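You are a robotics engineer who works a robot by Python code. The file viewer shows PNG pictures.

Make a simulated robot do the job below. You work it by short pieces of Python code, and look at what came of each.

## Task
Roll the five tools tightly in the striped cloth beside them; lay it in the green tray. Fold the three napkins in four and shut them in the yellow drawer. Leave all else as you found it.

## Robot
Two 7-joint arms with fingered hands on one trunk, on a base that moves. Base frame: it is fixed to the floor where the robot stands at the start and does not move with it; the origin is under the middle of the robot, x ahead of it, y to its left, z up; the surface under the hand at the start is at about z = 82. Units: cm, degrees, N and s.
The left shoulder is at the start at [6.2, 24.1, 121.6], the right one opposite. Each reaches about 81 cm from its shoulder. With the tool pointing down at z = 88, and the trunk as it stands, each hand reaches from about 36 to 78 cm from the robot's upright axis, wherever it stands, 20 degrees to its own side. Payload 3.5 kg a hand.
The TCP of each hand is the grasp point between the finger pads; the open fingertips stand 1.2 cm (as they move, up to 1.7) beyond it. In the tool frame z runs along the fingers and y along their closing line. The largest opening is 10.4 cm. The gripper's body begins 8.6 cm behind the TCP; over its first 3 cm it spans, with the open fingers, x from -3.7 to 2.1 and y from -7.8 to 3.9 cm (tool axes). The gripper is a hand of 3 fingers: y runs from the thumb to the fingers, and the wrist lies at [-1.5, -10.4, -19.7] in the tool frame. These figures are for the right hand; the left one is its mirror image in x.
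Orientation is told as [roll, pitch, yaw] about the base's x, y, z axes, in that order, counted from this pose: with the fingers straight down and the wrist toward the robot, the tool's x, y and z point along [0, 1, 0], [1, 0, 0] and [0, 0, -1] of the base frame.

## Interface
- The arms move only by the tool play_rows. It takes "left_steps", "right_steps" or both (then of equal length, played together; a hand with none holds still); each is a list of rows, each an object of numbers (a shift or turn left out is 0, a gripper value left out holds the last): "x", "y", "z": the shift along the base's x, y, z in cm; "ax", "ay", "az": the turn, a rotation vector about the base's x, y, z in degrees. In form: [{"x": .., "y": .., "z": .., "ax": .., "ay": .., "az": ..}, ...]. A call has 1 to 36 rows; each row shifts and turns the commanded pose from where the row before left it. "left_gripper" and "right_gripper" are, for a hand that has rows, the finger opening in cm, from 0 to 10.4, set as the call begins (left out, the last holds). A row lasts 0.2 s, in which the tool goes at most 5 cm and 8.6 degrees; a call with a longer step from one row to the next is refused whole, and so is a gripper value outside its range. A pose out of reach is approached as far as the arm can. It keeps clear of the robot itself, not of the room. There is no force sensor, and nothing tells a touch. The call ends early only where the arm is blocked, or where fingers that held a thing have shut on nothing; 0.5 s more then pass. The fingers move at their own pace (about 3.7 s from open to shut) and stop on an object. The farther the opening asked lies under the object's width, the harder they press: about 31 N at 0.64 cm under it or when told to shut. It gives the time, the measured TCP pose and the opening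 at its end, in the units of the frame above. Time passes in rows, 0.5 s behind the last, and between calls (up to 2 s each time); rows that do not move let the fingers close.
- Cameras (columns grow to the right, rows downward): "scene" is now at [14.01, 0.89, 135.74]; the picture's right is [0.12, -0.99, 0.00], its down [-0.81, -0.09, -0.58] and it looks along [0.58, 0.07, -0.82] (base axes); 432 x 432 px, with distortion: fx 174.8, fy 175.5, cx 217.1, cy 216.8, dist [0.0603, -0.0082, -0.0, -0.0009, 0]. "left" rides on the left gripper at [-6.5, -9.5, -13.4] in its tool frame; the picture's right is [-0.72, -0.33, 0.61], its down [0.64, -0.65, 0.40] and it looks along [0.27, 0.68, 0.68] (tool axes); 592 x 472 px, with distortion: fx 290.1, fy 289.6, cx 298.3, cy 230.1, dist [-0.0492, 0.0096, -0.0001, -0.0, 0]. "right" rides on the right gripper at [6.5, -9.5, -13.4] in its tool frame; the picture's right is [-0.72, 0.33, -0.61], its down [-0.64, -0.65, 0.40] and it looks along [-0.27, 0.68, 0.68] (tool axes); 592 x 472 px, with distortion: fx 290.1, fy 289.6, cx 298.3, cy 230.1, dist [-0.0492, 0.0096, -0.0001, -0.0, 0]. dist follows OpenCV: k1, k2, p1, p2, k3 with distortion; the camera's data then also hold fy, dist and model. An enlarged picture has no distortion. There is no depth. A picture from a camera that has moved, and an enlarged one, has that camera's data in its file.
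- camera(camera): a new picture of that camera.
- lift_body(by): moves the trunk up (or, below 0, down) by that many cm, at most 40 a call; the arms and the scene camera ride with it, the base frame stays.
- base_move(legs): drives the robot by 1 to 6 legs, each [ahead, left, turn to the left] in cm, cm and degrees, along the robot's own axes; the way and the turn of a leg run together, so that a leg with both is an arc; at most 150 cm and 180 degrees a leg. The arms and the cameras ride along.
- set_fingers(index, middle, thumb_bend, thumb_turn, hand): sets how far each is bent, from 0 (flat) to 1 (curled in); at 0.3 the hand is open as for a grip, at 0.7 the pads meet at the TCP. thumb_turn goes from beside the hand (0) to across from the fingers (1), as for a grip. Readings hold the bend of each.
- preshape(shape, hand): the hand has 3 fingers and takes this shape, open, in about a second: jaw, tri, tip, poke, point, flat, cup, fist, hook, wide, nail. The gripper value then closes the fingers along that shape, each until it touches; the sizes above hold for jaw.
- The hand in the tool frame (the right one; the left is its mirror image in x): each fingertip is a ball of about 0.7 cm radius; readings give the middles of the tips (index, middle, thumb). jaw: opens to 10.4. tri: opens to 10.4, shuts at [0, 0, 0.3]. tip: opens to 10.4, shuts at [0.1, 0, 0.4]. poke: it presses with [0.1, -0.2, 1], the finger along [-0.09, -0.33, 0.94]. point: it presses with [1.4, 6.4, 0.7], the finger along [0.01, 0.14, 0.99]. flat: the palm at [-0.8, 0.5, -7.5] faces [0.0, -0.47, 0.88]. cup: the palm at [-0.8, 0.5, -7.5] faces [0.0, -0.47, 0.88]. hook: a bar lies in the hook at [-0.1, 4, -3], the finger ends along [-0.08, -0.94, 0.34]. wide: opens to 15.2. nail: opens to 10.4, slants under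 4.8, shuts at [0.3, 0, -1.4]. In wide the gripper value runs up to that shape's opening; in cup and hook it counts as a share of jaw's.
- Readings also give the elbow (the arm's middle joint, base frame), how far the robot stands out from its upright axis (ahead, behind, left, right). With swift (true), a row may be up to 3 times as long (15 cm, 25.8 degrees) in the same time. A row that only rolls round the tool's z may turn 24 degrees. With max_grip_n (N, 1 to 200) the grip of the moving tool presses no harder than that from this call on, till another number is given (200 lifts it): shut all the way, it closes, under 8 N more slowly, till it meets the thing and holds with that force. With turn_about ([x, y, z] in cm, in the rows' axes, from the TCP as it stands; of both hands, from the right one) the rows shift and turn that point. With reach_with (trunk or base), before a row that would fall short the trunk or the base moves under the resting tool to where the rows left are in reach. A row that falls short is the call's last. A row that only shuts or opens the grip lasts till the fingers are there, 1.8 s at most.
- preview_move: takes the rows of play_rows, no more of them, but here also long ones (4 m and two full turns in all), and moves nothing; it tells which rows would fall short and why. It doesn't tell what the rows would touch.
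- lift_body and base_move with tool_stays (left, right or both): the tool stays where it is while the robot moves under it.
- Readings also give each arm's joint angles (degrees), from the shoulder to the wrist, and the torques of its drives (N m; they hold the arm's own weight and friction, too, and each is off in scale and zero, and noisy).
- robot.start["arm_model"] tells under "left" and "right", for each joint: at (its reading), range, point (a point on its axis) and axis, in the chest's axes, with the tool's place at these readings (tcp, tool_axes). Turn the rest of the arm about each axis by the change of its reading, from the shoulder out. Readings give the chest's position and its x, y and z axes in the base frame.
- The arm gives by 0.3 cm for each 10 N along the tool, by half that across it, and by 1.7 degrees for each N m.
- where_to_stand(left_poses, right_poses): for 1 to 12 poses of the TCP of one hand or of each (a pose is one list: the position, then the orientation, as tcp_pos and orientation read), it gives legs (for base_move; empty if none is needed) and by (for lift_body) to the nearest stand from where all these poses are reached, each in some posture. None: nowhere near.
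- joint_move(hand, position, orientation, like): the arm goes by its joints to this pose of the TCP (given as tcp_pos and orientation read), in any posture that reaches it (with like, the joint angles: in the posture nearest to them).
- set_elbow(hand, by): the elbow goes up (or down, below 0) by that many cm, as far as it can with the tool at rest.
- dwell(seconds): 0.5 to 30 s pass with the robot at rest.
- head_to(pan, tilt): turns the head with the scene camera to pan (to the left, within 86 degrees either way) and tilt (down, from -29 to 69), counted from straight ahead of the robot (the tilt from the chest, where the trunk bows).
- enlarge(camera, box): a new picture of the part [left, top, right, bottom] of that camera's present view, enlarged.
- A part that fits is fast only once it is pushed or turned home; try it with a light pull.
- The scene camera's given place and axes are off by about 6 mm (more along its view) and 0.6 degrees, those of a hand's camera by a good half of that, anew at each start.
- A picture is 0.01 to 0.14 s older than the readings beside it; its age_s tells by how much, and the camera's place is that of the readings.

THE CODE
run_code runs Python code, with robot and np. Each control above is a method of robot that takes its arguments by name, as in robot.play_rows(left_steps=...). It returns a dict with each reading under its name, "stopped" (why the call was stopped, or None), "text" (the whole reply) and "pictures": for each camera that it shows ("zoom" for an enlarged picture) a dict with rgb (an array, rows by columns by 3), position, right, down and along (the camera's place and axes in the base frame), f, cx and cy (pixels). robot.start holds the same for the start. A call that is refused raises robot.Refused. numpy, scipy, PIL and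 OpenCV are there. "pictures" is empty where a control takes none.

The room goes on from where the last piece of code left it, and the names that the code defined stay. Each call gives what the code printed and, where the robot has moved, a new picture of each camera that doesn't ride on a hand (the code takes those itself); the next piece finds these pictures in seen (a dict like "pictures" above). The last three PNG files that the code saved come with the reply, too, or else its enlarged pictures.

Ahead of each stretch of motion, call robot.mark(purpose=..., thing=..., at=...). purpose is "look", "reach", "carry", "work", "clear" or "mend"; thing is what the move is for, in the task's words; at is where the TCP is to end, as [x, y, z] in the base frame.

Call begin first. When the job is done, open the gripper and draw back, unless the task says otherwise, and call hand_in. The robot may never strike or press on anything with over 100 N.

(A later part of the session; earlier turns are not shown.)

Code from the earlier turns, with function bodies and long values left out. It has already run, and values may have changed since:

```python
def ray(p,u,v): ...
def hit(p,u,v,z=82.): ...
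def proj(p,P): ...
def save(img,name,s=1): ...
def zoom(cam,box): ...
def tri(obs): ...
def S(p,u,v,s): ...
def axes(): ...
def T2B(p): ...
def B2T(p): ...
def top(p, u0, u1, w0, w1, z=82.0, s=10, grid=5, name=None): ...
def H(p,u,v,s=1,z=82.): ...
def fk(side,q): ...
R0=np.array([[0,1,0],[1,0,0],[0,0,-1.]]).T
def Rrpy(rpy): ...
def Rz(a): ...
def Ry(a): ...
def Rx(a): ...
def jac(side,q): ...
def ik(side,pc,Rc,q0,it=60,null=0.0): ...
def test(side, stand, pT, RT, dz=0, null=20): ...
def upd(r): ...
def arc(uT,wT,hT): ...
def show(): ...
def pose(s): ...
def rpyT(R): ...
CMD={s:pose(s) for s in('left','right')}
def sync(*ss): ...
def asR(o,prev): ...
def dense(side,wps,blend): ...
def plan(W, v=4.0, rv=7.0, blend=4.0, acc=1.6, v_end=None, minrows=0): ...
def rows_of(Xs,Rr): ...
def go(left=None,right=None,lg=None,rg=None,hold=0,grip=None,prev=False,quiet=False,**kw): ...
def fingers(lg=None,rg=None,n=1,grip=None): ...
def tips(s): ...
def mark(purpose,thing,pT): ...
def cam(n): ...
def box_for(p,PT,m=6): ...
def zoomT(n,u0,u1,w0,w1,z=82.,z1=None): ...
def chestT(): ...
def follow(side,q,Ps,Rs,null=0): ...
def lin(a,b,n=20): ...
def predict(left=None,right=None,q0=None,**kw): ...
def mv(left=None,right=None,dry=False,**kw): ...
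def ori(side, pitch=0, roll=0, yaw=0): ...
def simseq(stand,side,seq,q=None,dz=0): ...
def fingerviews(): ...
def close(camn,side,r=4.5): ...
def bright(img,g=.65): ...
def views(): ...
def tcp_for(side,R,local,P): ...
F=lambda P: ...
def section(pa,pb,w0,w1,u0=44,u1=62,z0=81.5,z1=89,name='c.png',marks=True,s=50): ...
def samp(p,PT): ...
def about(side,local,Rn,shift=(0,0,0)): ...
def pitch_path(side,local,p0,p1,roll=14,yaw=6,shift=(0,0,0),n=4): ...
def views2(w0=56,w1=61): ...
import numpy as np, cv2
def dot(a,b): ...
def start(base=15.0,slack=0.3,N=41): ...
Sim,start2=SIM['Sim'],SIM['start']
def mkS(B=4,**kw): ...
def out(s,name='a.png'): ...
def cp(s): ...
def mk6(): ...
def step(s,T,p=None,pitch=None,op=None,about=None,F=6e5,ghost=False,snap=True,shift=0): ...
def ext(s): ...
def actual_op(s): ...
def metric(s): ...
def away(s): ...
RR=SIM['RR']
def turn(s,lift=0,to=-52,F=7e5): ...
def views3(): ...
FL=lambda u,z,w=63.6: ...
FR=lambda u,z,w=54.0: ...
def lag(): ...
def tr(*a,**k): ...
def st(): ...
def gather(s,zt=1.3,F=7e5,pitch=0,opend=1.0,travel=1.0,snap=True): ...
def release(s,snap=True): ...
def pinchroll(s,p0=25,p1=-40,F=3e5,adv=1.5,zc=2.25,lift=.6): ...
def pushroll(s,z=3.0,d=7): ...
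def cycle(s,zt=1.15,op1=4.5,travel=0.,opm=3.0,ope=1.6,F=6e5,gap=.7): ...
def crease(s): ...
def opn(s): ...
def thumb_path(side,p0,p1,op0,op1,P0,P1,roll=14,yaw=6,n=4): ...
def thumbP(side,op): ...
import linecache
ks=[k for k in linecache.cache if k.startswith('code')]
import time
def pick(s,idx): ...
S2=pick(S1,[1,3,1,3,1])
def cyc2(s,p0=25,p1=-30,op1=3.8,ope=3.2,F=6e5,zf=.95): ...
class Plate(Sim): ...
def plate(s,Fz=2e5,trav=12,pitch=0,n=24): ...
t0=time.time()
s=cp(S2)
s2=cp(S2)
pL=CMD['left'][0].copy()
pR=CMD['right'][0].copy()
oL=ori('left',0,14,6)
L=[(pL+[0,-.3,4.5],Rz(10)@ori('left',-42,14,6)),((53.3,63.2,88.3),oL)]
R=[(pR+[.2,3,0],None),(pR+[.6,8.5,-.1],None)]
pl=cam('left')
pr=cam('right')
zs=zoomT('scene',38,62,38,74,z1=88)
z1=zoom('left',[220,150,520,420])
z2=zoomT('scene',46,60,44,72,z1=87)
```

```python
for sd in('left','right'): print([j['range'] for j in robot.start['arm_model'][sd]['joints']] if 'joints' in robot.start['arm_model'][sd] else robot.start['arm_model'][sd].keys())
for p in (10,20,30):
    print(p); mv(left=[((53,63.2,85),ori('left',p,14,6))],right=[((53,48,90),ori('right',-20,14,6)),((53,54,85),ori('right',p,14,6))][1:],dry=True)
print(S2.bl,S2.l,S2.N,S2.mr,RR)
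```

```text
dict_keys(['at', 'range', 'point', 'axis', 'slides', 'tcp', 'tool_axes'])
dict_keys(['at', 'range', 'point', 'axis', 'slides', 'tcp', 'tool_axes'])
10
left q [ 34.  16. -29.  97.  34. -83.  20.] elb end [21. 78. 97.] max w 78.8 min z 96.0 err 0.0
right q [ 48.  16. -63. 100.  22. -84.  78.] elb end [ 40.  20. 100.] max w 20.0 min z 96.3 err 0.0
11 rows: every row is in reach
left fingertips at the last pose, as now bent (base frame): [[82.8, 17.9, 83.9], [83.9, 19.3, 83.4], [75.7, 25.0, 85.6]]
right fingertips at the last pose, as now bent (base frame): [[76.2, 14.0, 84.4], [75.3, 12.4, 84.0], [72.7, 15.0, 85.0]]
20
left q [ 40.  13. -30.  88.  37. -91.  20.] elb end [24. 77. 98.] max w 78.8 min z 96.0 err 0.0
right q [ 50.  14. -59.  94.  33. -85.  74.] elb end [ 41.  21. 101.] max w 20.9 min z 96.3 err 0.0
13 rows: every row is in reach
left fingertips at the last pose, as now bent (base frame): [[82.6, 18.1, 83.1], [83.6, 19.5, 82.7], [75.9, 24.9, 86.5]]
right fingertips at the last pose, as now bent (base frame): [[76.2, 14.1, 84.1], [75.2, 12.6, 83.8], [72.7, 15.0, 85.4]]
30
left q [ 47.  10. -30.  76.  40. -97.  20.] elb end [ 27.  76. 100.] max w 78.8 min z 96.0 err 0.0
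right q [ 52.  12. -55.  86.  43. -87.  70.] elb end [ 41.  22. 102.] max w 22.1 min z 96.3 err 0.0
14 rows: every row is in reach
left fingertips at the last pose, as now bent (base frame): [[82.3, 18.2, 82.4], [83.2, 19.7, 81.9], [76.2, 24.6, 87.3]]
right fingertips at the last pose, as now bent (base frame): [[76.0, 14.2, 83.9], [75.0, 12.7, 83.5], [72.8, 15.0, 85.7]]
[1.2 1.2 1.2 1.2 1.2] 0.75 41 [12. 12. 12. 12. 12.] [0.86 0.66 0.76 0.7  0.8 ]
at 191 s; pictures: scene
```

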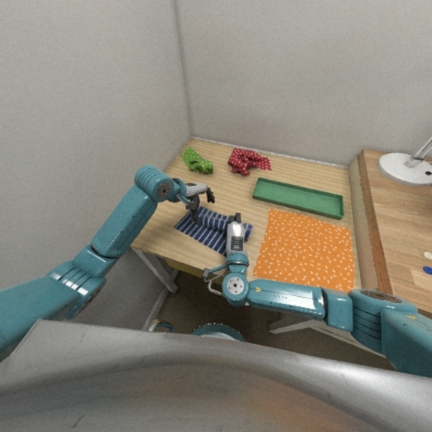

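```python
def mkreal(B,seed=0):
    rg=np.random.default_rng(seed)
    pts=np.array([-9.5+.09j,2.7+.09j,3.4+.4j,3.7+1.1j,3.4+1.8j,2.7+2.1j,1+2.1j,.3+3.0j,-.6+3.6j,-2.1+3.5j,-3+2.7j,-3.2+1j,-2.9+.5j,-2.2+.28j,2.4+.28j])
    d=np.r_[0,np.cumsum(np.abs(np.diff(pts)))]; t=np.linspace(0,30,41); x=np.interp(t,d,pts.real)+1j*np.interp(t,d,pts.imag)
    c0=np.array([-2.15+1.25j,-.62+1.05j,-.55+2.5j,-2.0+2.7j,1.6+1.2j])
    s=Sim(x,c0,B,mu_f=rg.uniform(.8,1.3,B),mu_r=rg.uniform(.5,.9,B),mu_rr=rg.uniform(.3,.6,B),mu_t=rg.uniform(.4,.8,B),mu_c=rg.uniform(.5,.9,B),roll=rg.uniform(.03,.08,B),bl=rg.uniform(1.3,2.0,B))
    s.cur=(np.zeros(B)+9j,0.,10.4); s.fr=[]; step(s,.5,snap=False); return s
def extc(s):
    hi=s.x.imag>.6; a=np.where(hi,s.x.real,99).min(1); b=np.where(hi,s.x.real,-99).max(1); return a,b
def cyc3(s,p0,p1,op1,ope,sh,zt,F=6e5,snap=False):
    a,b=extc(s); op=np.minimum((b-a)+1.2,10)
    loc=((op+1.5)/2-.35j)*np.exp(-1j*np.radians(p0)); pf=b+1.0+.85j
    s.cur=(pf-loc+6j,p0,op); step(s,.35,p=pf-loc,snap=False)
    step(s,.9,op=op1,about='finger',shift=-(op-op1)*.55,F=F,snap=snap)
    o=np.maximum(actual_op(s),op1)
    locT=lambda a,o:(-(o+1.5)/2-.3j)*np.exp(-1j*np.radians(a))
    pe=s.cur[0].real+sh+1j*(zt-locT(p1,np.minimum(o,ope+.5)).imag)
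    step(s,.9,p=pe,pitch=p1,op=ope,F=F,snap=snap)
    step(s,.5,op=ope+3.5,about='thumb',shift=-1.0,snap=False); step(s,.3,shift=6j,snap=False); away(s); step(s,.3,snap=snap)
def met(s):
    a,b=extc(s); cc=s.c.mean(1)[:,None]; r=s.x-cc; wn=np.abs(np.angle(r[:,1:]/r[:,:-1]).sum(1))/2/np.pi
    return b-a,wn,a-s.x[:,0].real
t0=time.time();B=48;s=mkreal(B);m0=met(s);print([x.mean().round(2) for x in m0])
rg=np.random.default_rng(1)
Pm=dict(p0=rg.uniform(0,30,B),p1=rg.uniform(-50,-25,B),op1=rg.uniform(3.4,4.8,B),ope=rg.uniform(2.6,4.,B),sh=rg.uniform(-3,0,B),zt=rg.uniform(.95,1.5,B))
cyc3(s,**Pm);m1=met(s);print(time.time()-t0);cyc3(s,**Pm);m2=met(s);print(time.time()-t0)
X=np.c_[np.ones(B),np.array([(v-v.mean())/v.std() for v in Pm.values()]).T]
for nm,y in(('w1',m1[0]),('w2',m2[0]),('wind2',m2[1]),('free1',m1[2]),('free2',m2[2])): print(nm,dict(zip(['c']+list(Pm),np.linalg.lstsq(X,y,rcond=None)[0].round(2).tolist())))
o=np.argsort(-m2[1])
for i in o[:10]: print([round(float(v[i]),1) for v in Pm.values()],[round(float(m[i]),2) for m in m2])
im=s.snap(-14,6,6,8);W=im.shape[1]//B;save(np.vstack([np.hstack([im[:,i*W:(i+1)*W] for i in o[r*6:r*6+6]]) for r in range(8)]),'a.png',1.3)
```

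```text
[np.float64(7.36), np.float64(1.4), np.float64(5.89)]
16.916152238845825
31.45559334754944
w1 {'c': 7.28, 'p0': 0.05, 'p1': -0.01, 'op1': 0.11, 'ope': 0.02, 'sh': 0.06, 'zt': 0.06}
w2 {'c': 7.21, 'p0': 0.17, 'p1': -0.08, 'op1': 0.06, 'ope': -0.0, 'sh': 0.04, 'zt': 0.12}
wind2 {'c': 1.46, 'p0': 0.0, 'p1': -0.0, 'op1': 0.0, 'ope': 0.01, 'sh': -0.04, 'zt': 0.01}
free1 {'c': 5.51, 'p0': -0.19, 'p1': -0.05, 'op1': -0.09, 'ope': -0.08, 'sh': 0.38, 'zt': 0.03}
free2 {'c': 4.92, 'p0': -0.23, 'p1': -0.24, 'op1': -0.01, 'ope': -0.06, 'sh': 0.91, 'zt': 0.03}
[1.2, -29.2, 4.8, 3.6, -2.9, 1.5] [7.39, 1.59, 2.32]
[8.3, -49.4, 3.9, 3.1, -1.3, 1.5] [7.53, 1.58, 4.78]
[27.5, -44.7, 4.2, 3.0, -2.6, 1.0] [7.3, 1.54, 2.82]
[28.8, -27.6, 4.2, 2.9, -2.9, 1.4] [7.38, 1.53, 3.21]
[15.5, -29.3, 3.6, 3.1, -2.5, 1.0] [6.61, 1.53, 3.28]
[13.6, -32.0, 3.5, 3.8, -2.1, 1.2] [7.08, 1.52, 3.79]
[9.4, -45.2, 4.3, 3.3, -1.9, 1.1] [6.31, 1.51, 5.68]
[24.8, -45.2, 4.6, 4.0, -2.6, 1.1] [7.31, 1.51, 3.86]
[18.7, -33.5, 3.8, 2.6, -2.6, 1.1] [7.3, 1.5, 4.16]
[1.9, -45.9, 4.5, 3.9, -1.4, 1.0] [6.84, 1.5, 5.2]
at 191 s; pictures: a.png
```

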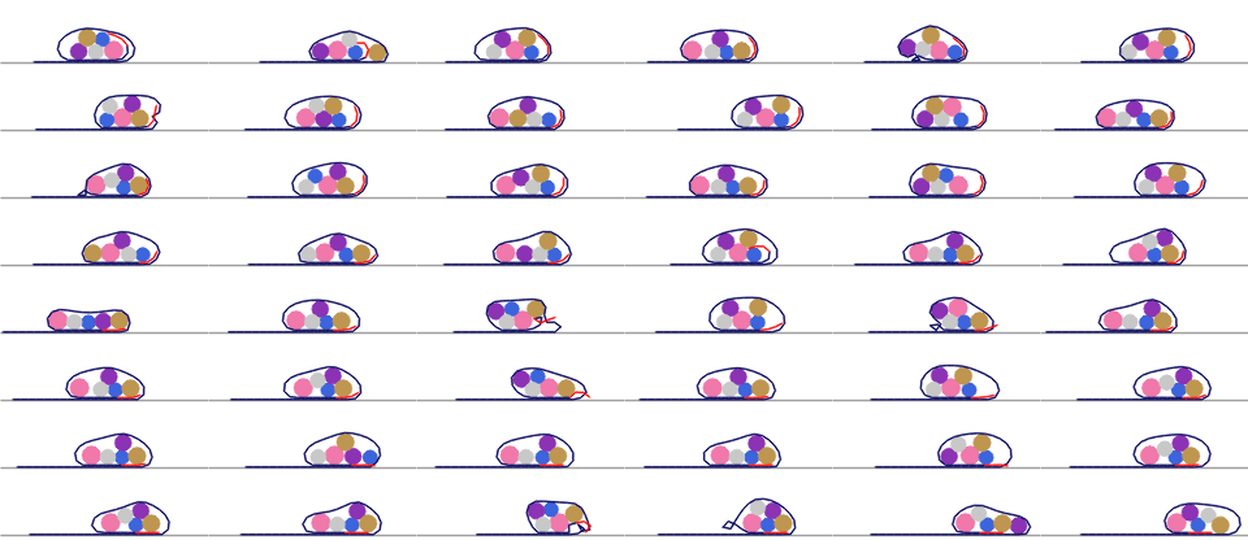

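```python
oP=ori('left',-20,20,6); thl=(0,-5.95,.2)
pin=lambda z:(tcp_for('left',oP,thl,(46.9,65.2,z)),oP)
mark('work','striped cloth',pin(82.8)[0])
mv(left=[pin(85.5),pin(82.85)],lg=10.4,v=1.5,rv=6,acc=.5,blend=1,quiet=True)
print(lag(),tips('left').round(2))
if lag()[0]<.14: mv(left=[pin(82.7)],v=.3,quiet=True);print(lag(),tips('left').round(2))
pR=CMD['right'][0].copy()
tr(right=[(pR+[.1,3.2,-.2],None)],v=.8,acc=.4,quiet=True);st()
def v4():
    pl=cam('left');pr=cam('right');zs=zoomT('scene',38,64,42,76,z1=88)
    top(zs,38,64,42,76,z=83,s=26,grid=1,name='c.png');save(np.hstack([bright(pl['rgb'],.75),bright(pr['rgb'],.75)]),'a.png',1.3);return pl,pr,zs
pl,pr,zs=v4()
```

```text
[0.02, 0.06] [[57.74 63.42 86.87]
 [58.36 65.02 86.35]
 [46.86 65.31 82.96]]
[0.14, 0.06] [[57.74 63.43 86.82]
 [58.36 65.02 86.3 ]
 [46.84 65.32 82.95]]
9.46 1.98 [0.11, 0.06] [[57.71, 86.81], [58.33, 86.29], [47.29, 83.02]] [[54.46, 85.96], [54.9, 85.93], [52.35, 83.19]] None
at 196 s; pictures: scene, c.png, a.png
```

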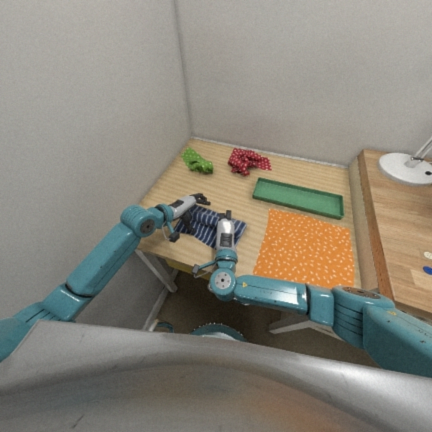

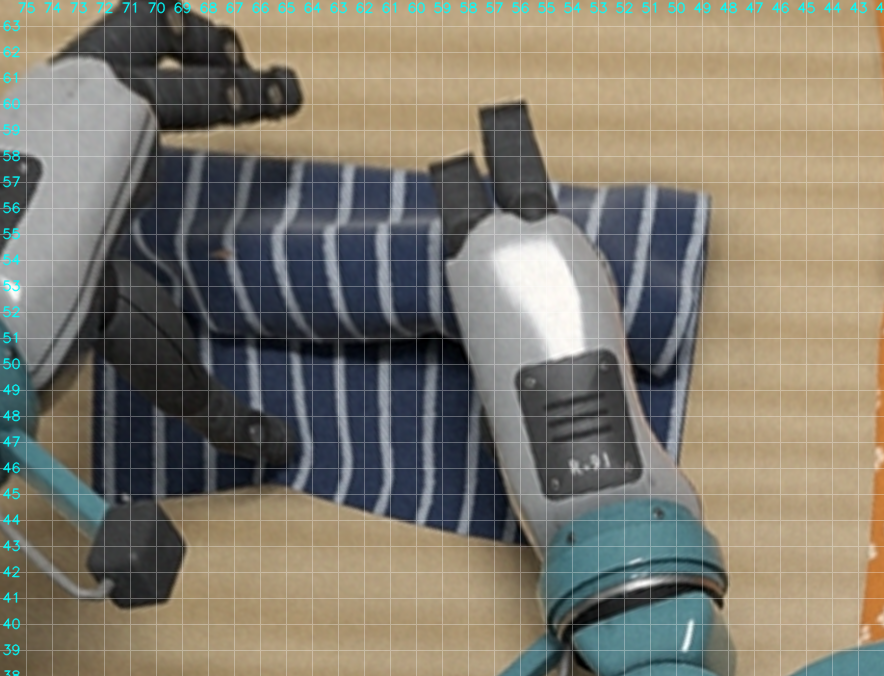

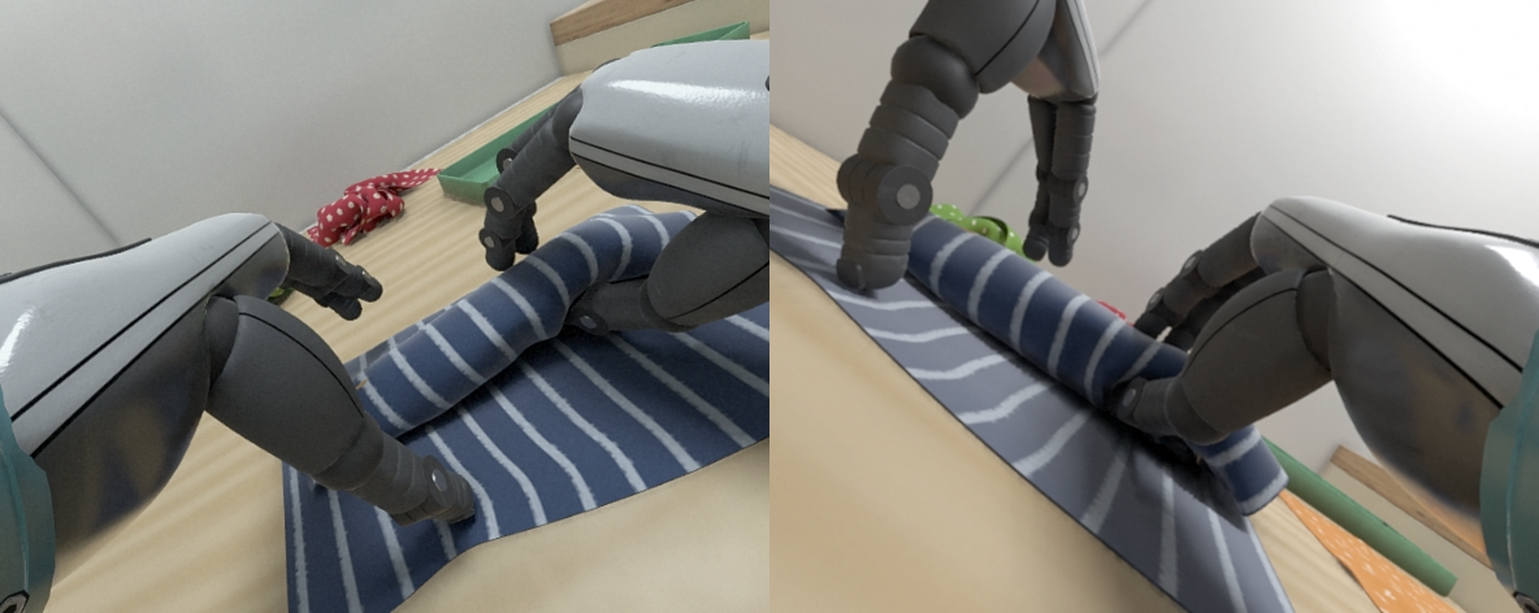

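```python
for k in ks:
    t=''.join(linecache.cache[k][2])
    if 'class Sim' in t and 'def run' in t and 'inspect' not in t: last=t
i0=last.index('class Sim');i1=last.index('def start(')
code=last[i0:i1].replace('class Sim','class Sim2').replace("            s.v=v+F*(dt/mn)","            if s.pin is not None:\n                fp=2e6*(s.pin-x[:,1])-400*v[:,1]; F[:,1]+=fp*np.minimum(1,4e5/(np.abs(fp)+1))\n            s.v=v+F*(dt/mn)")
exec(code); Sim2.pin=None
def mkr(B,seed=0):
    s=mkreal(B,seed); s.__class__=Sim2; s.bl=np.linspace(1.1,1.7,B); step(s,.3,snap=False); return s
R0s=mkr(6)
def tighten(s,pitch=-25,opend=3.0,push=4,F=3e5,zt=1.0,open_only=False):
    a,b=extc(s); op=8.
    loc=(-(op+1.5)/2-.3j)*np.exp(-1j*np.radians(pitch)); pt=a-.6+1j*zt
    s.cur=(pt-loc+5j,pitch,op); step(s,.35,p=pt-loc,snap=False)
    if not open_only: step(s,.9,op=opend,about='thumb',shift=1.0,F=F)
    s.pin=s.x[:,1].copy()
    step(s,1.2,shift=push,F=F)
    s.pin=None
    step(s,.5,op=7.,about='thumb',shift=0,snap=False); step(s,.5,shift=-2,snap=False); step(s,.3,shift=5j,snap=False); away(s); step(s,.3)
fr=[];print([x.round(1) for x in met(R0s)])
for kw in (dict(),dict(open_only=True),dict(pitch=-40,opend=2.6),dict(pitch=-8,opend=4.0,F=1.5e5)):
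    s=cp(R0s);tighten(s,**kw);print(kw,[x.round(1) for x in met(s)]);fr+=s.fr
save(np.vstack(fr),'a.png',1.1)
```

```text
Traceback (most recent call last):
  File "code104", line 10, in <module>
    R0s=mkr(6)
  File "code104", line 9, in mkr
    s=mkreal(B,seed); s.__class__=Sim2; s.bl=np.linspace(1.1,1.7,B); step(s,.3,snap=False); return s
                                                                     ~~~~^^^^^^^^^^^^^^^^^
  File "code65", line 12, in step
    s.run(T,fn,F,ghost=np.ones(s.B,bool) if ghost else None); r=fn(1); s.cur=(r[0],a1,o1)
    ~~~~~^^^^^^^^^^^^^^^^^^^^^^^^^^^^^^^^^^^^^^^^^^^^^^^^^^^
NameError: name 'G' is not defined
at 196 s; pictures: none, as the robot has not moved
```

```python
g=dict(Sim.run.__globals__);print(Sim.__module__,g.get('G'))
exec(code,g); Sim2=g['Sim2']; Sim2.pin=None
R0s=mkr(6)
def tighten(s,pitch=-25,opend=3.0,push=4,F=3e5,zt=1.0,open_only=False):
    a,b=extc(s); op=8.
    loc=(-(op+1.5)/2-.3j)*np.exp(-1j*np.radians(pitch)); pt=a-.6+1j*zt
    s.cur=(pt-loc+5j,pitch,op); step(s,.35,p=pt-loc,snap=False)
    if not open_only: step(s,.9,op=opend,about='thumb',shift=1.0,F=F)
    s.pin=s.x[:,1].copy()
    step(s,1.2,shift=push,F=F)
    s.pin=None
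    step(s,.5,op=7.,about='thumb',shift=0,snap=False); step(s,.5,shift=-2,snap=False); step(s,.3,shift=5j,snap=False); away(s); step(s,.3)
fr=[];print([x.round(1) for x in met(R0s)])
for kw in (dict(),dict(open_only=True),dict(pitch=-40,opend=2.6),dict(pitch=-8,opend=4.0,F=1.5e5)):
    s=cp(R0s);tighten(s,**kw);print(kw,[x.round(1) for x in met(s)]);fr+=s.fr
save(np.vstack(fr),'a.png',1.1)
```

```text
builtins 981.0
[array([7.5, 7.6, 7.4, 7.4, 7.3, 7.3]), array([1.4, 1.4, 1.4, 1.4, 1.4, 1.4]), array([5.8, 6. , 5.9, 5.9, 5.9, 5.8])]
{} [array([5.8, 5.9, 5.3, 5.4, 6.5, 5.9]), array([1.2, 1.4, 1.3, 1.2, 1. , 1.3]), array([9.8, 9.3, 8.7, 9.5, 9.2, 8.9])]
{'open_only': True} [array([5.4, 7.6, 5.4, 5.8, 5.8, 7.3]), array([1.3, 1.3, 1.3, 1.3, 1.3, 1.4]), array([9. , 7.6, 8.8, 8.8, 8.1, 7.3])]
{'pitch': -40, 'opend': 2.6} [array([5.6, 6.1, 6.7, 7.6, 5.6, 5. ]), array([1.3, 1.3, 1.2, 1.3, 1.2, 1.2]), array([ 9.5,  9.4,  9.4,  8.3,  9.5, 10. ])]
{'pitch': -8, 'opend': 4.0, 'F': 150000.0} [array([6. , 4.8, 4.9, 5.7, 5.8, 5.1]), array([1.4, 1.3, 1.3, 1.3, 1.3, 1.3]), array([8. , 9.6, 9. , 8.2, 8.1, 8.7])]
at 196 s; pictures: a.png
```

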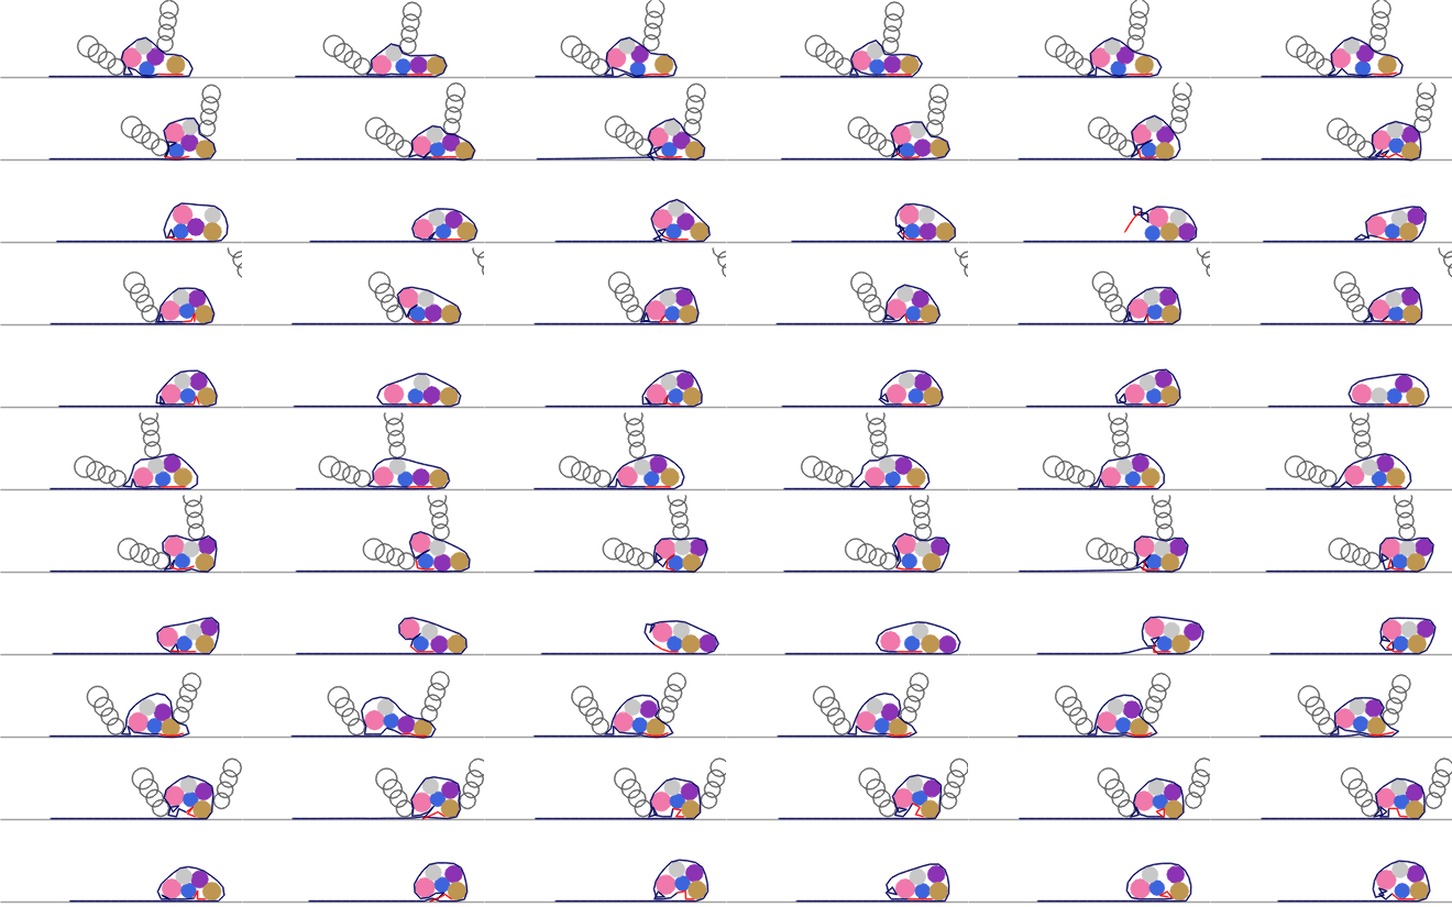

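```python
def TH_(side,P,op,pitch,roll=20,yaw=6):
    Rn=ori(side,pitch,roll,yaw); return (tcp_for(side,Rn,(0,-(op+1.5)/2,.3),P),Rn)
mark('work','striped cloth roll',TH_('left',(50,65.6,83.15),3.8,-12)[0])
tr(left=[TH_('left',(47.3,65.4,83.6),9.6,-19),TH_('left',(49.0,65.6,83.35),7.6,-14)],lg=7.4,grip=8,v=.8,acc=.4,quiet=True)
tr(left=[TH_('left',(49.6,65.6,83.2),5.5,-12)],lg=5.4,grip=5,v=.3,hold=1,quiet=True)
tr(left=[TH_('left',(50.2,65.6,83.2),3.8,-12)],lg=3.3,grip=5,v=.3,hold=3,quiet=True);st()
pl,pr,zs=v4()
```

```text
3.12 2.03 [0.05, 0.05] [[54.82, 84.3], [55.29, 83.83], [50.61, 83.49]] [[54.46, 85.95], [54.9, 85.92], [52.28, 83.16]] None
at 200 s; pictures: scene, c.png, a.png
```

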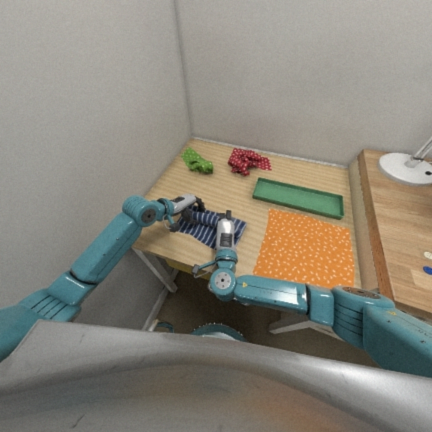

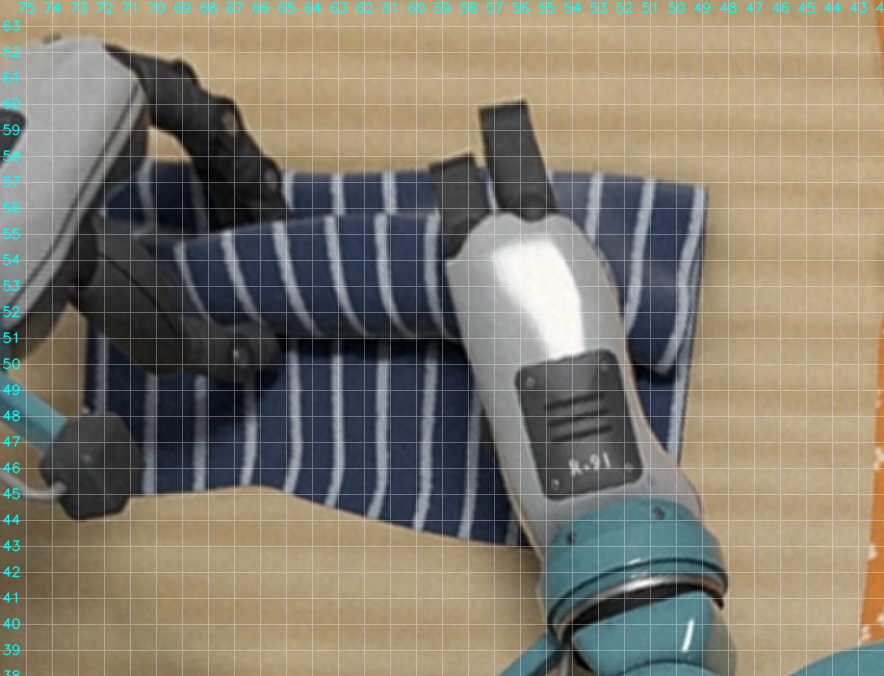

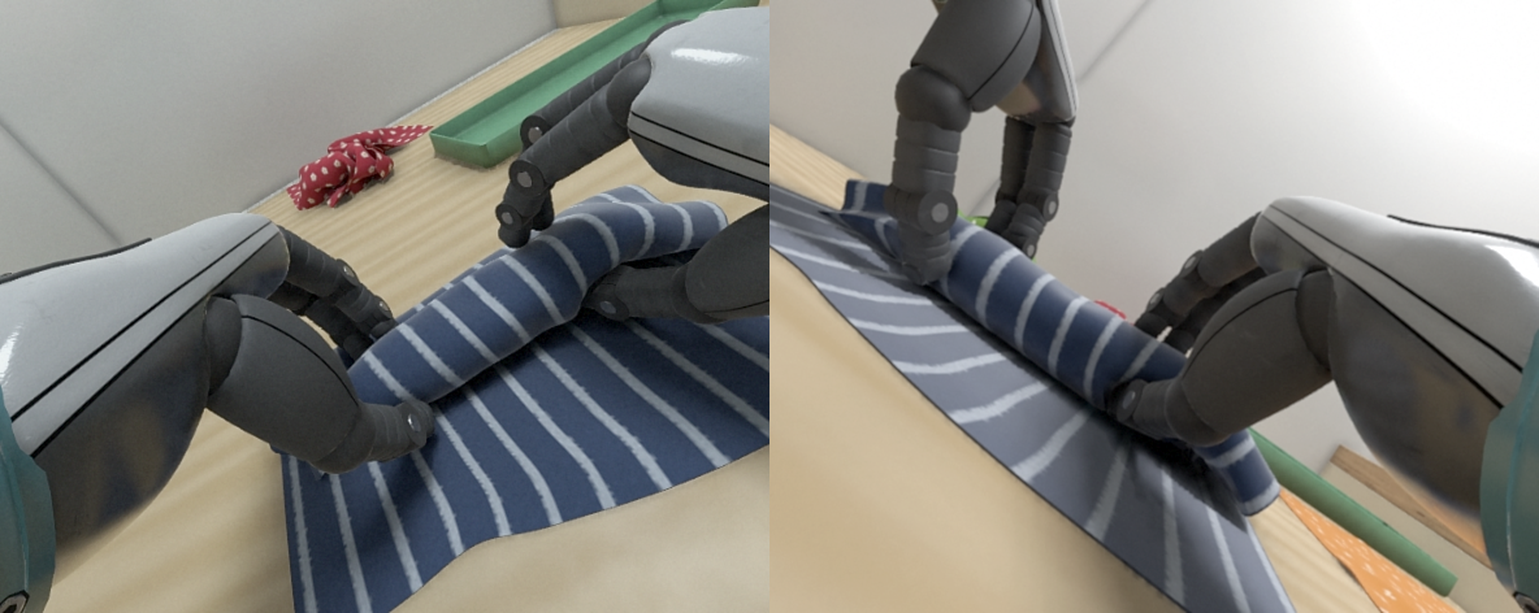

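```python
tr(left=[(CMD['left'][0]+[0,0,-.15],None)],lg=2.3,grip=5,v=.3,hold=3,quiet=True);st()
pR=CMD['right'][0].copy()
mark('clear','striped cloth roll',pR+[-.6,-10,.6])
tr(right=[(pR+[0,-3.5,0],None)],rg=3.2,v=.8,acc=.4,quiet=True);st()
pl,pr,zs=v4()
```

```text
2.92 2.0 [0.1, 0.05] [[54.67, 84.25], [54.99, 83.82], [50.72, 83.33]] [[54.45, 85.95], [54.89, 85.92], [52.28, 83.16]] None
2.9 2.98 [0.1, 0.06] [[54.58, 84.17], [54.97, 83.82], [50.7, 83.33]] [[54.81, 86.41], [55.23, 86.32], [51.98, 82.71]] None
at 204 s; pictures: scene, c.png, a.png
```

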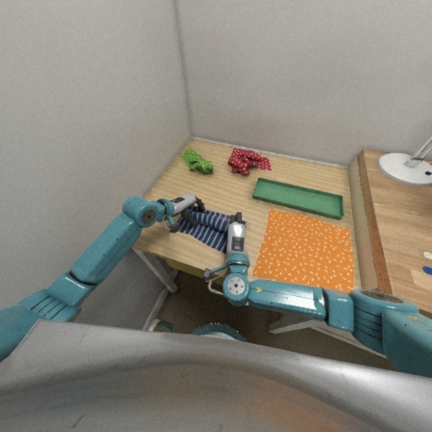

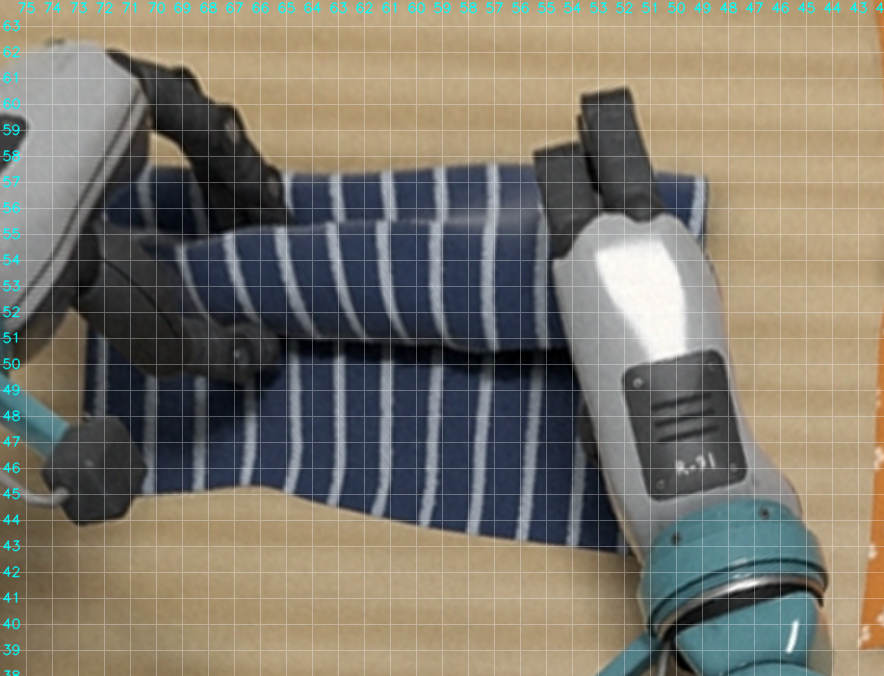

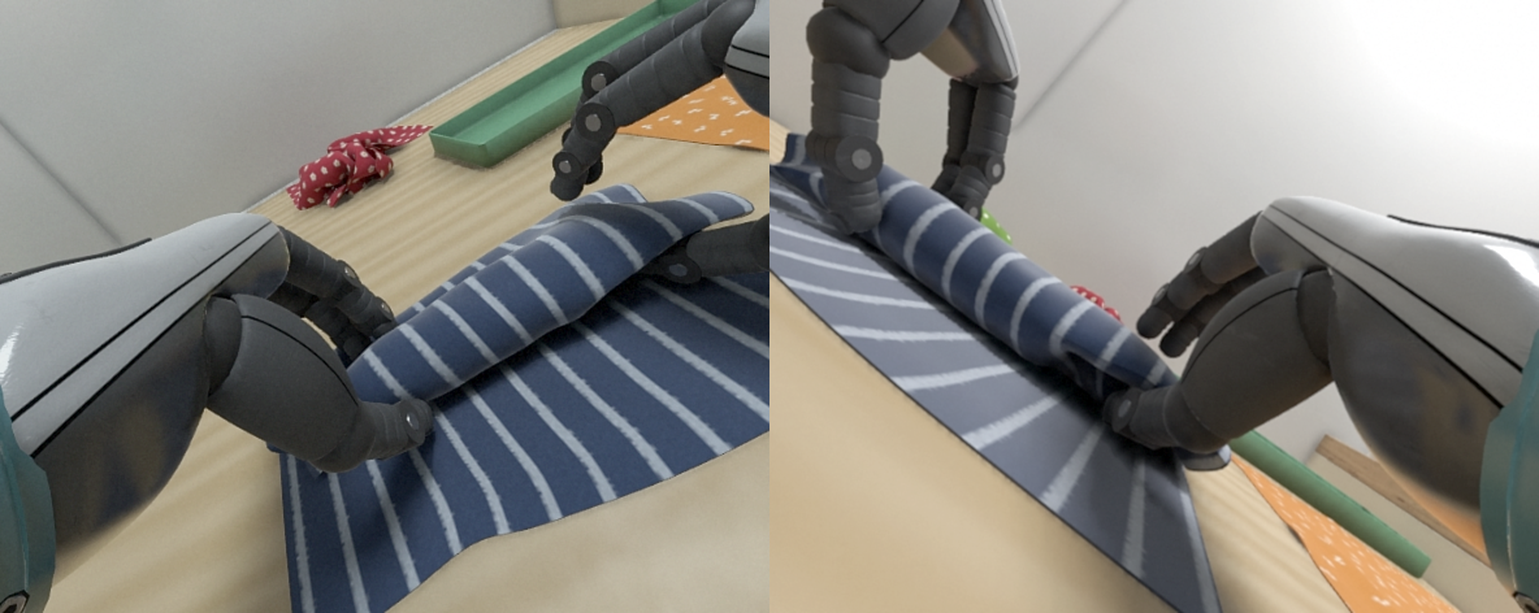

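```python
pR=CMD['right'][0].copy()
R_=[(pR+[-.2,-2,.3],None),(pR+[-1.2,-6.2,.7],None),(pR+[-1.2,-6.2,5],ori('right',-40,16,6)),((53,55.5,89),ori('right',-12,22,6))]
mv(right=R_,dry=True,v=2,acc=.8,blend=1.5)
tr(right=R_[:2],v=1.5,acc=.7,blend=1.2,quiet=True)
zs=zoomT('scene',38,64,42,76,z1=88);top(zs,38,64,42,76,z=83,s=26,grid=1,name='b.png')
pl=cam('left');pr=cam('right');save(np.hstack([bright(pl['rgb'],.75),bright(pr['rgb'],.75)]),'a.png',1.3)
```

```text
right q [ 48.  20. -73. 112.  -1. -80.  91.] elb end [ 40.  18. 100.] max w 18.7 min z 96.3 err 0.0
12 rows: every row is in reach
right fingertips at the last pose, as now bent (base frame): [[77.6, 14.9, 89.2], [76.9, 13.4, 88.7], [73.3, 16.6, 88.2]]
at 207 s; pictures: scene, b.png, a.png
```

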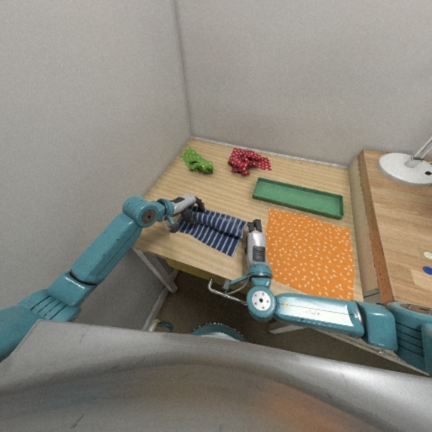

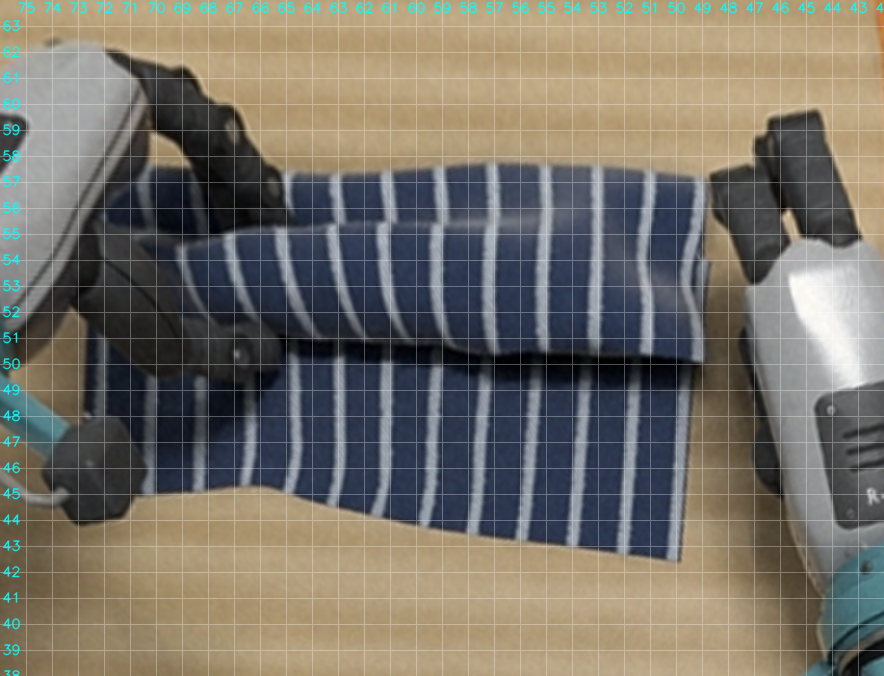

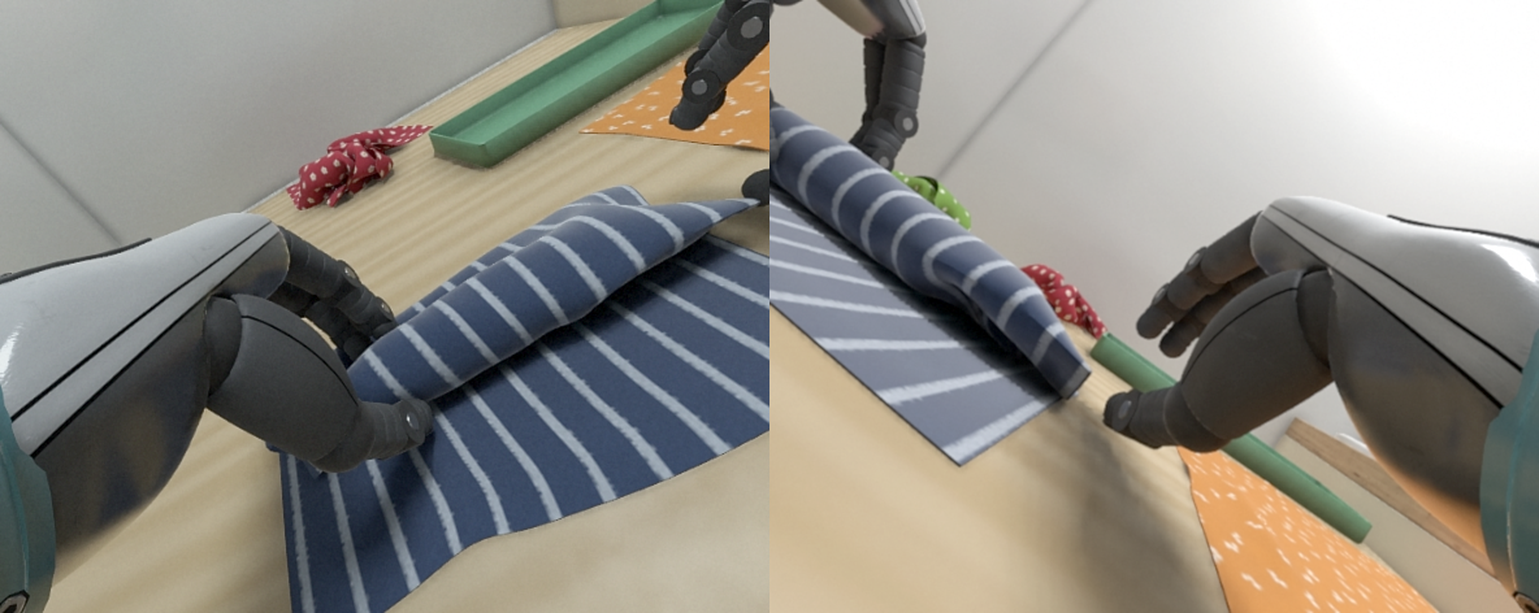

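```python
def oy(side,yaw,pitch=0,roll=0):
    sg=1 if side=='left' else -1
    return Rz(yaw)@Ry(pitch)@Rx(-sg*roll)@R0
oP=oy('right',72,-18);thr=(0,-.95,.3)
pin=lambda z:(tcp_for('right',oP,thr,(46.5,63.2,z)),oP)
pR=CMD['right'][0].copy()
R_=[(pR+[-1.5,0,4],oy('right',18,-42,4)),((46.5,55,88.5),oy('right',58,-24)),pin(85.3),pin(84.2)]
mv(right=R_,dry=True,v=2,acc=.8,blend=1.5)
mark('work','striped cloth',pin(82.85)[0])
tr(right=R_,rg=.4,grip=8,v=2,acc=.7,blend=1.5);print(tips('right').round(2))
pl,pr,zs=v4()
```

```text
right q [  74.   16. -104.   98.   15.  -33.   62.] elb end [ 46.  22. 109.] max w 21.9 min z 97.4 err 0.0
16 rows: every row is in reach
right fingertips at the last pose, as now bent (base frame): [[76.4, 27.8, 85.0], [77.4, 26.4, 85.1], [73.2, 24.6, 83.8]]
t 211.0 stop None | base [ 7.1 43. ] 13.2 out [56.0, 24.0, 42.0, 36.0] chest [ 11.   43.8 121.9]
  left [52.74 65.58 83.95] [-19.  -12.4  -6.2] w 2.88 [0.61, 0.6, 0.58, 1.0] elb [13. 81. 95.] q [ 18.  24. -23. 105.  38. -53.  11.]
  right [46.85 63.93 84.84] [  0.1 -18.4  71.7] w 0.31 [0.68, 0.7, 0.69, 1.0] elb [ 46.  22. 109.] q [  73.   16. -104.   98.   15.  -33.   62.]
[[46.58 64.97 84.78]
 [48.11 64.3  84.85]
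 [46.62 63.16 84.29]]
at 211 s; pictures: scene, c.png, a.png
```

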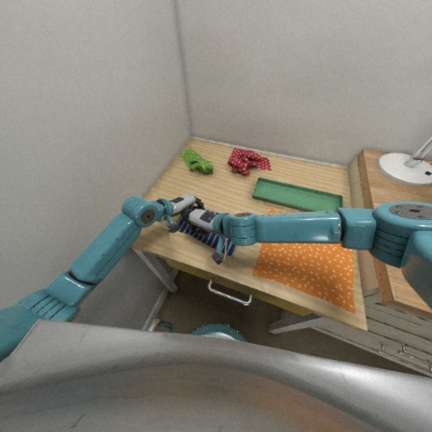

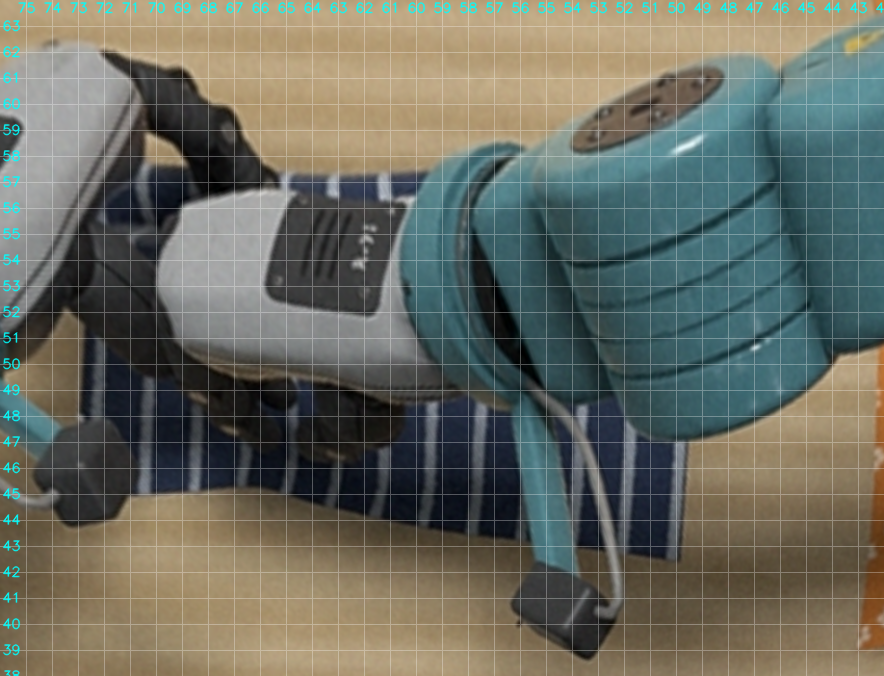

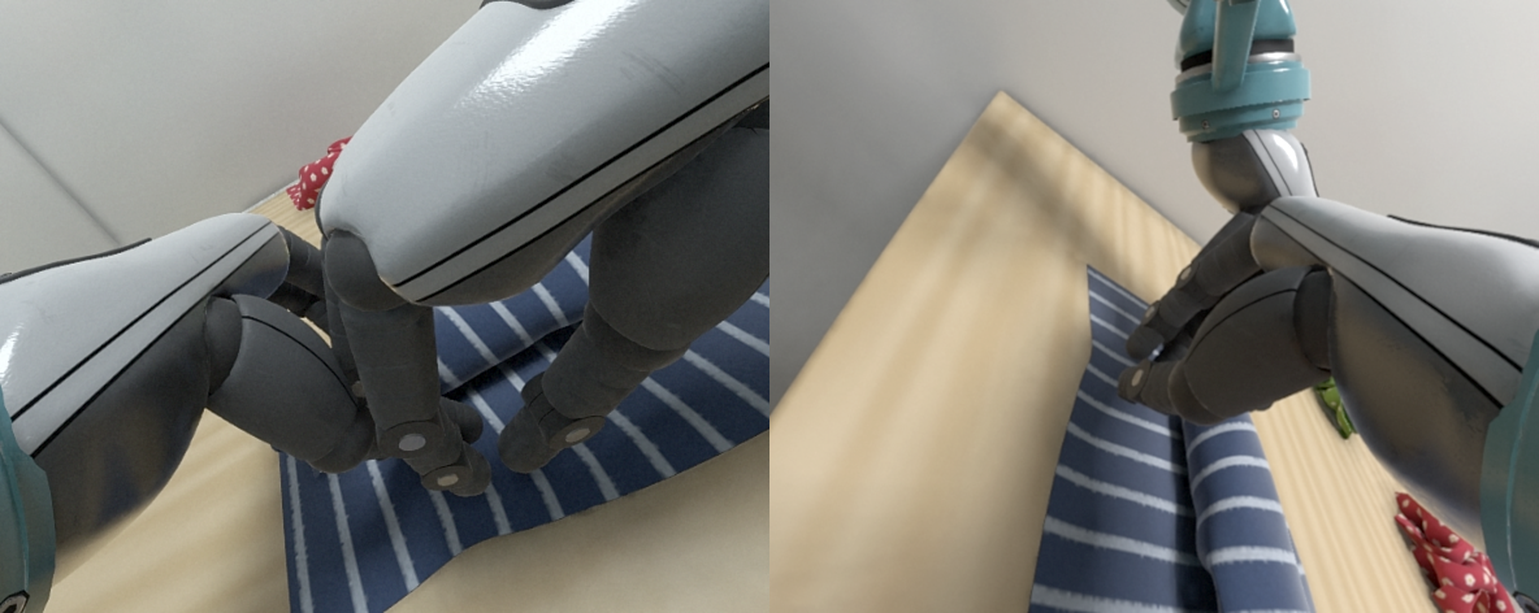

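```python
oP=oy('right',72,-20)
pin=lambda z,w=62.0:(tcp_for('right',oP,thr,(46.3,w,z)),oP)
tr(right=[pin(83.7),pin(82.7)],v=.7,acc=.4,blend=.5,quiet=True);st()
if lag()[1]<.17: tr(right=[pin(82.55)],v=.3,quiet=True);st()
pL=CMD['left'][0].copy()
tr(left=[(pL+[2.2,0,.15],None)],v=.45,acc=.3,quiet=True);st()
pl,pr,zs=v4()
```

```text
2.87 0.38 [0.09, 0.2] [[54.6, 84.15], [54.99, 83.81], [50.82, 83.31]] [[46.24, 83.47], [47.83, 83.48], [46.28, 82.84]] None
2.24 0.46 [0.1, 0.25] [[56.36, 84.42], [56.85, 83.89], [53.32, 83.54]] [[46.28, 83.52], [47.87, 83.53], [46.22, 82.87]] None
at 217 s; pictures: scene, c.png, a.png
```

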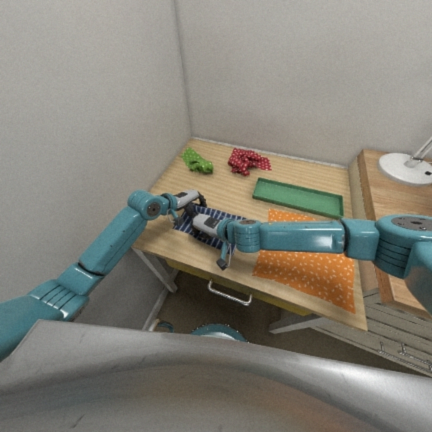

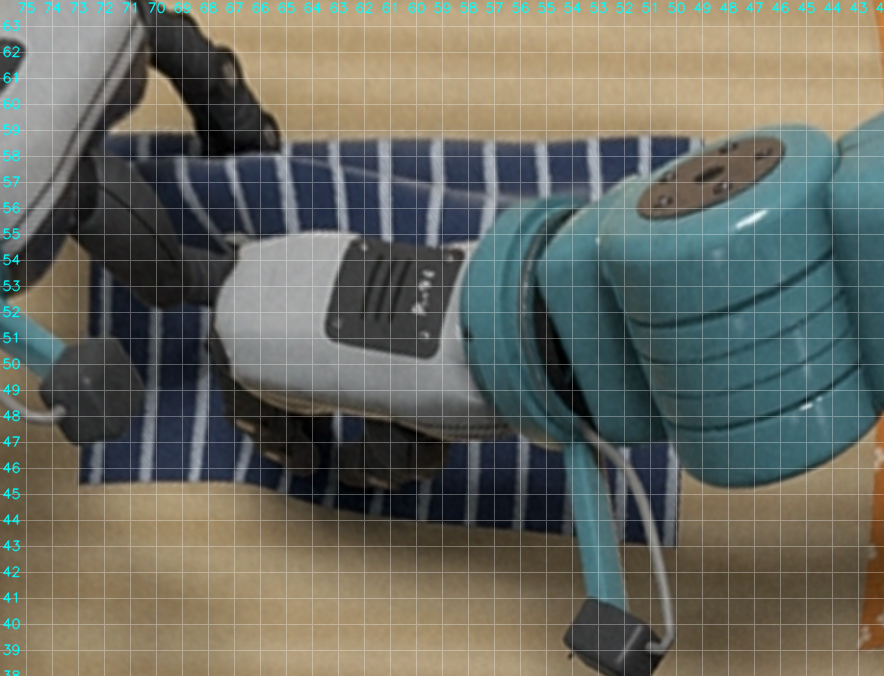

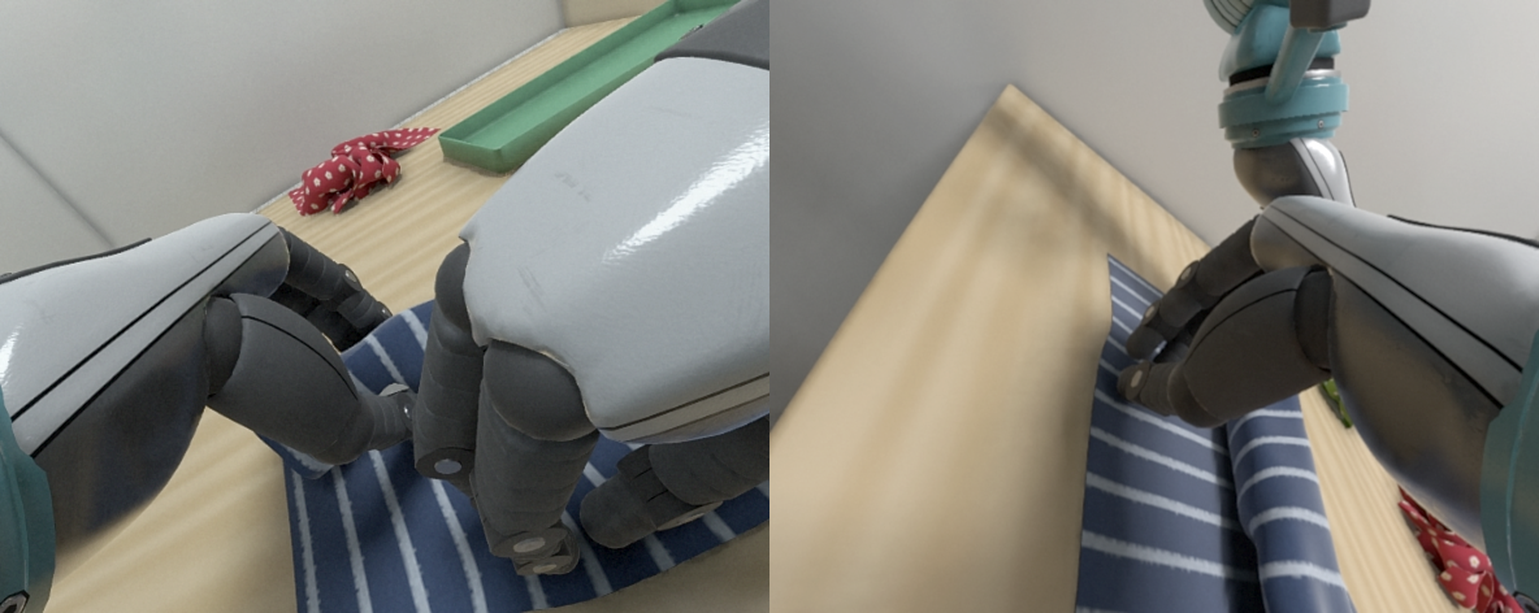

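```python
pL=CMD['left'][0].copy()
tr(left=[(pL+[1.3,0,0],None)],v=.4,acc=.3,quiet=True);st()
pl,pr,zs=v4();save(bright(zs['rgb'],.75),'b.png',2)
```

```text
1.9 0.61 [0.21, 0.23] [[57.59, 84.33], [57.62, 84.06], [54.31, 83.52]] [[46.27, 83.5], [47.87, 83.51], [46.24, 83.03]] None
at 220 s; pictures: scene, c.png, a.png, b.png
```

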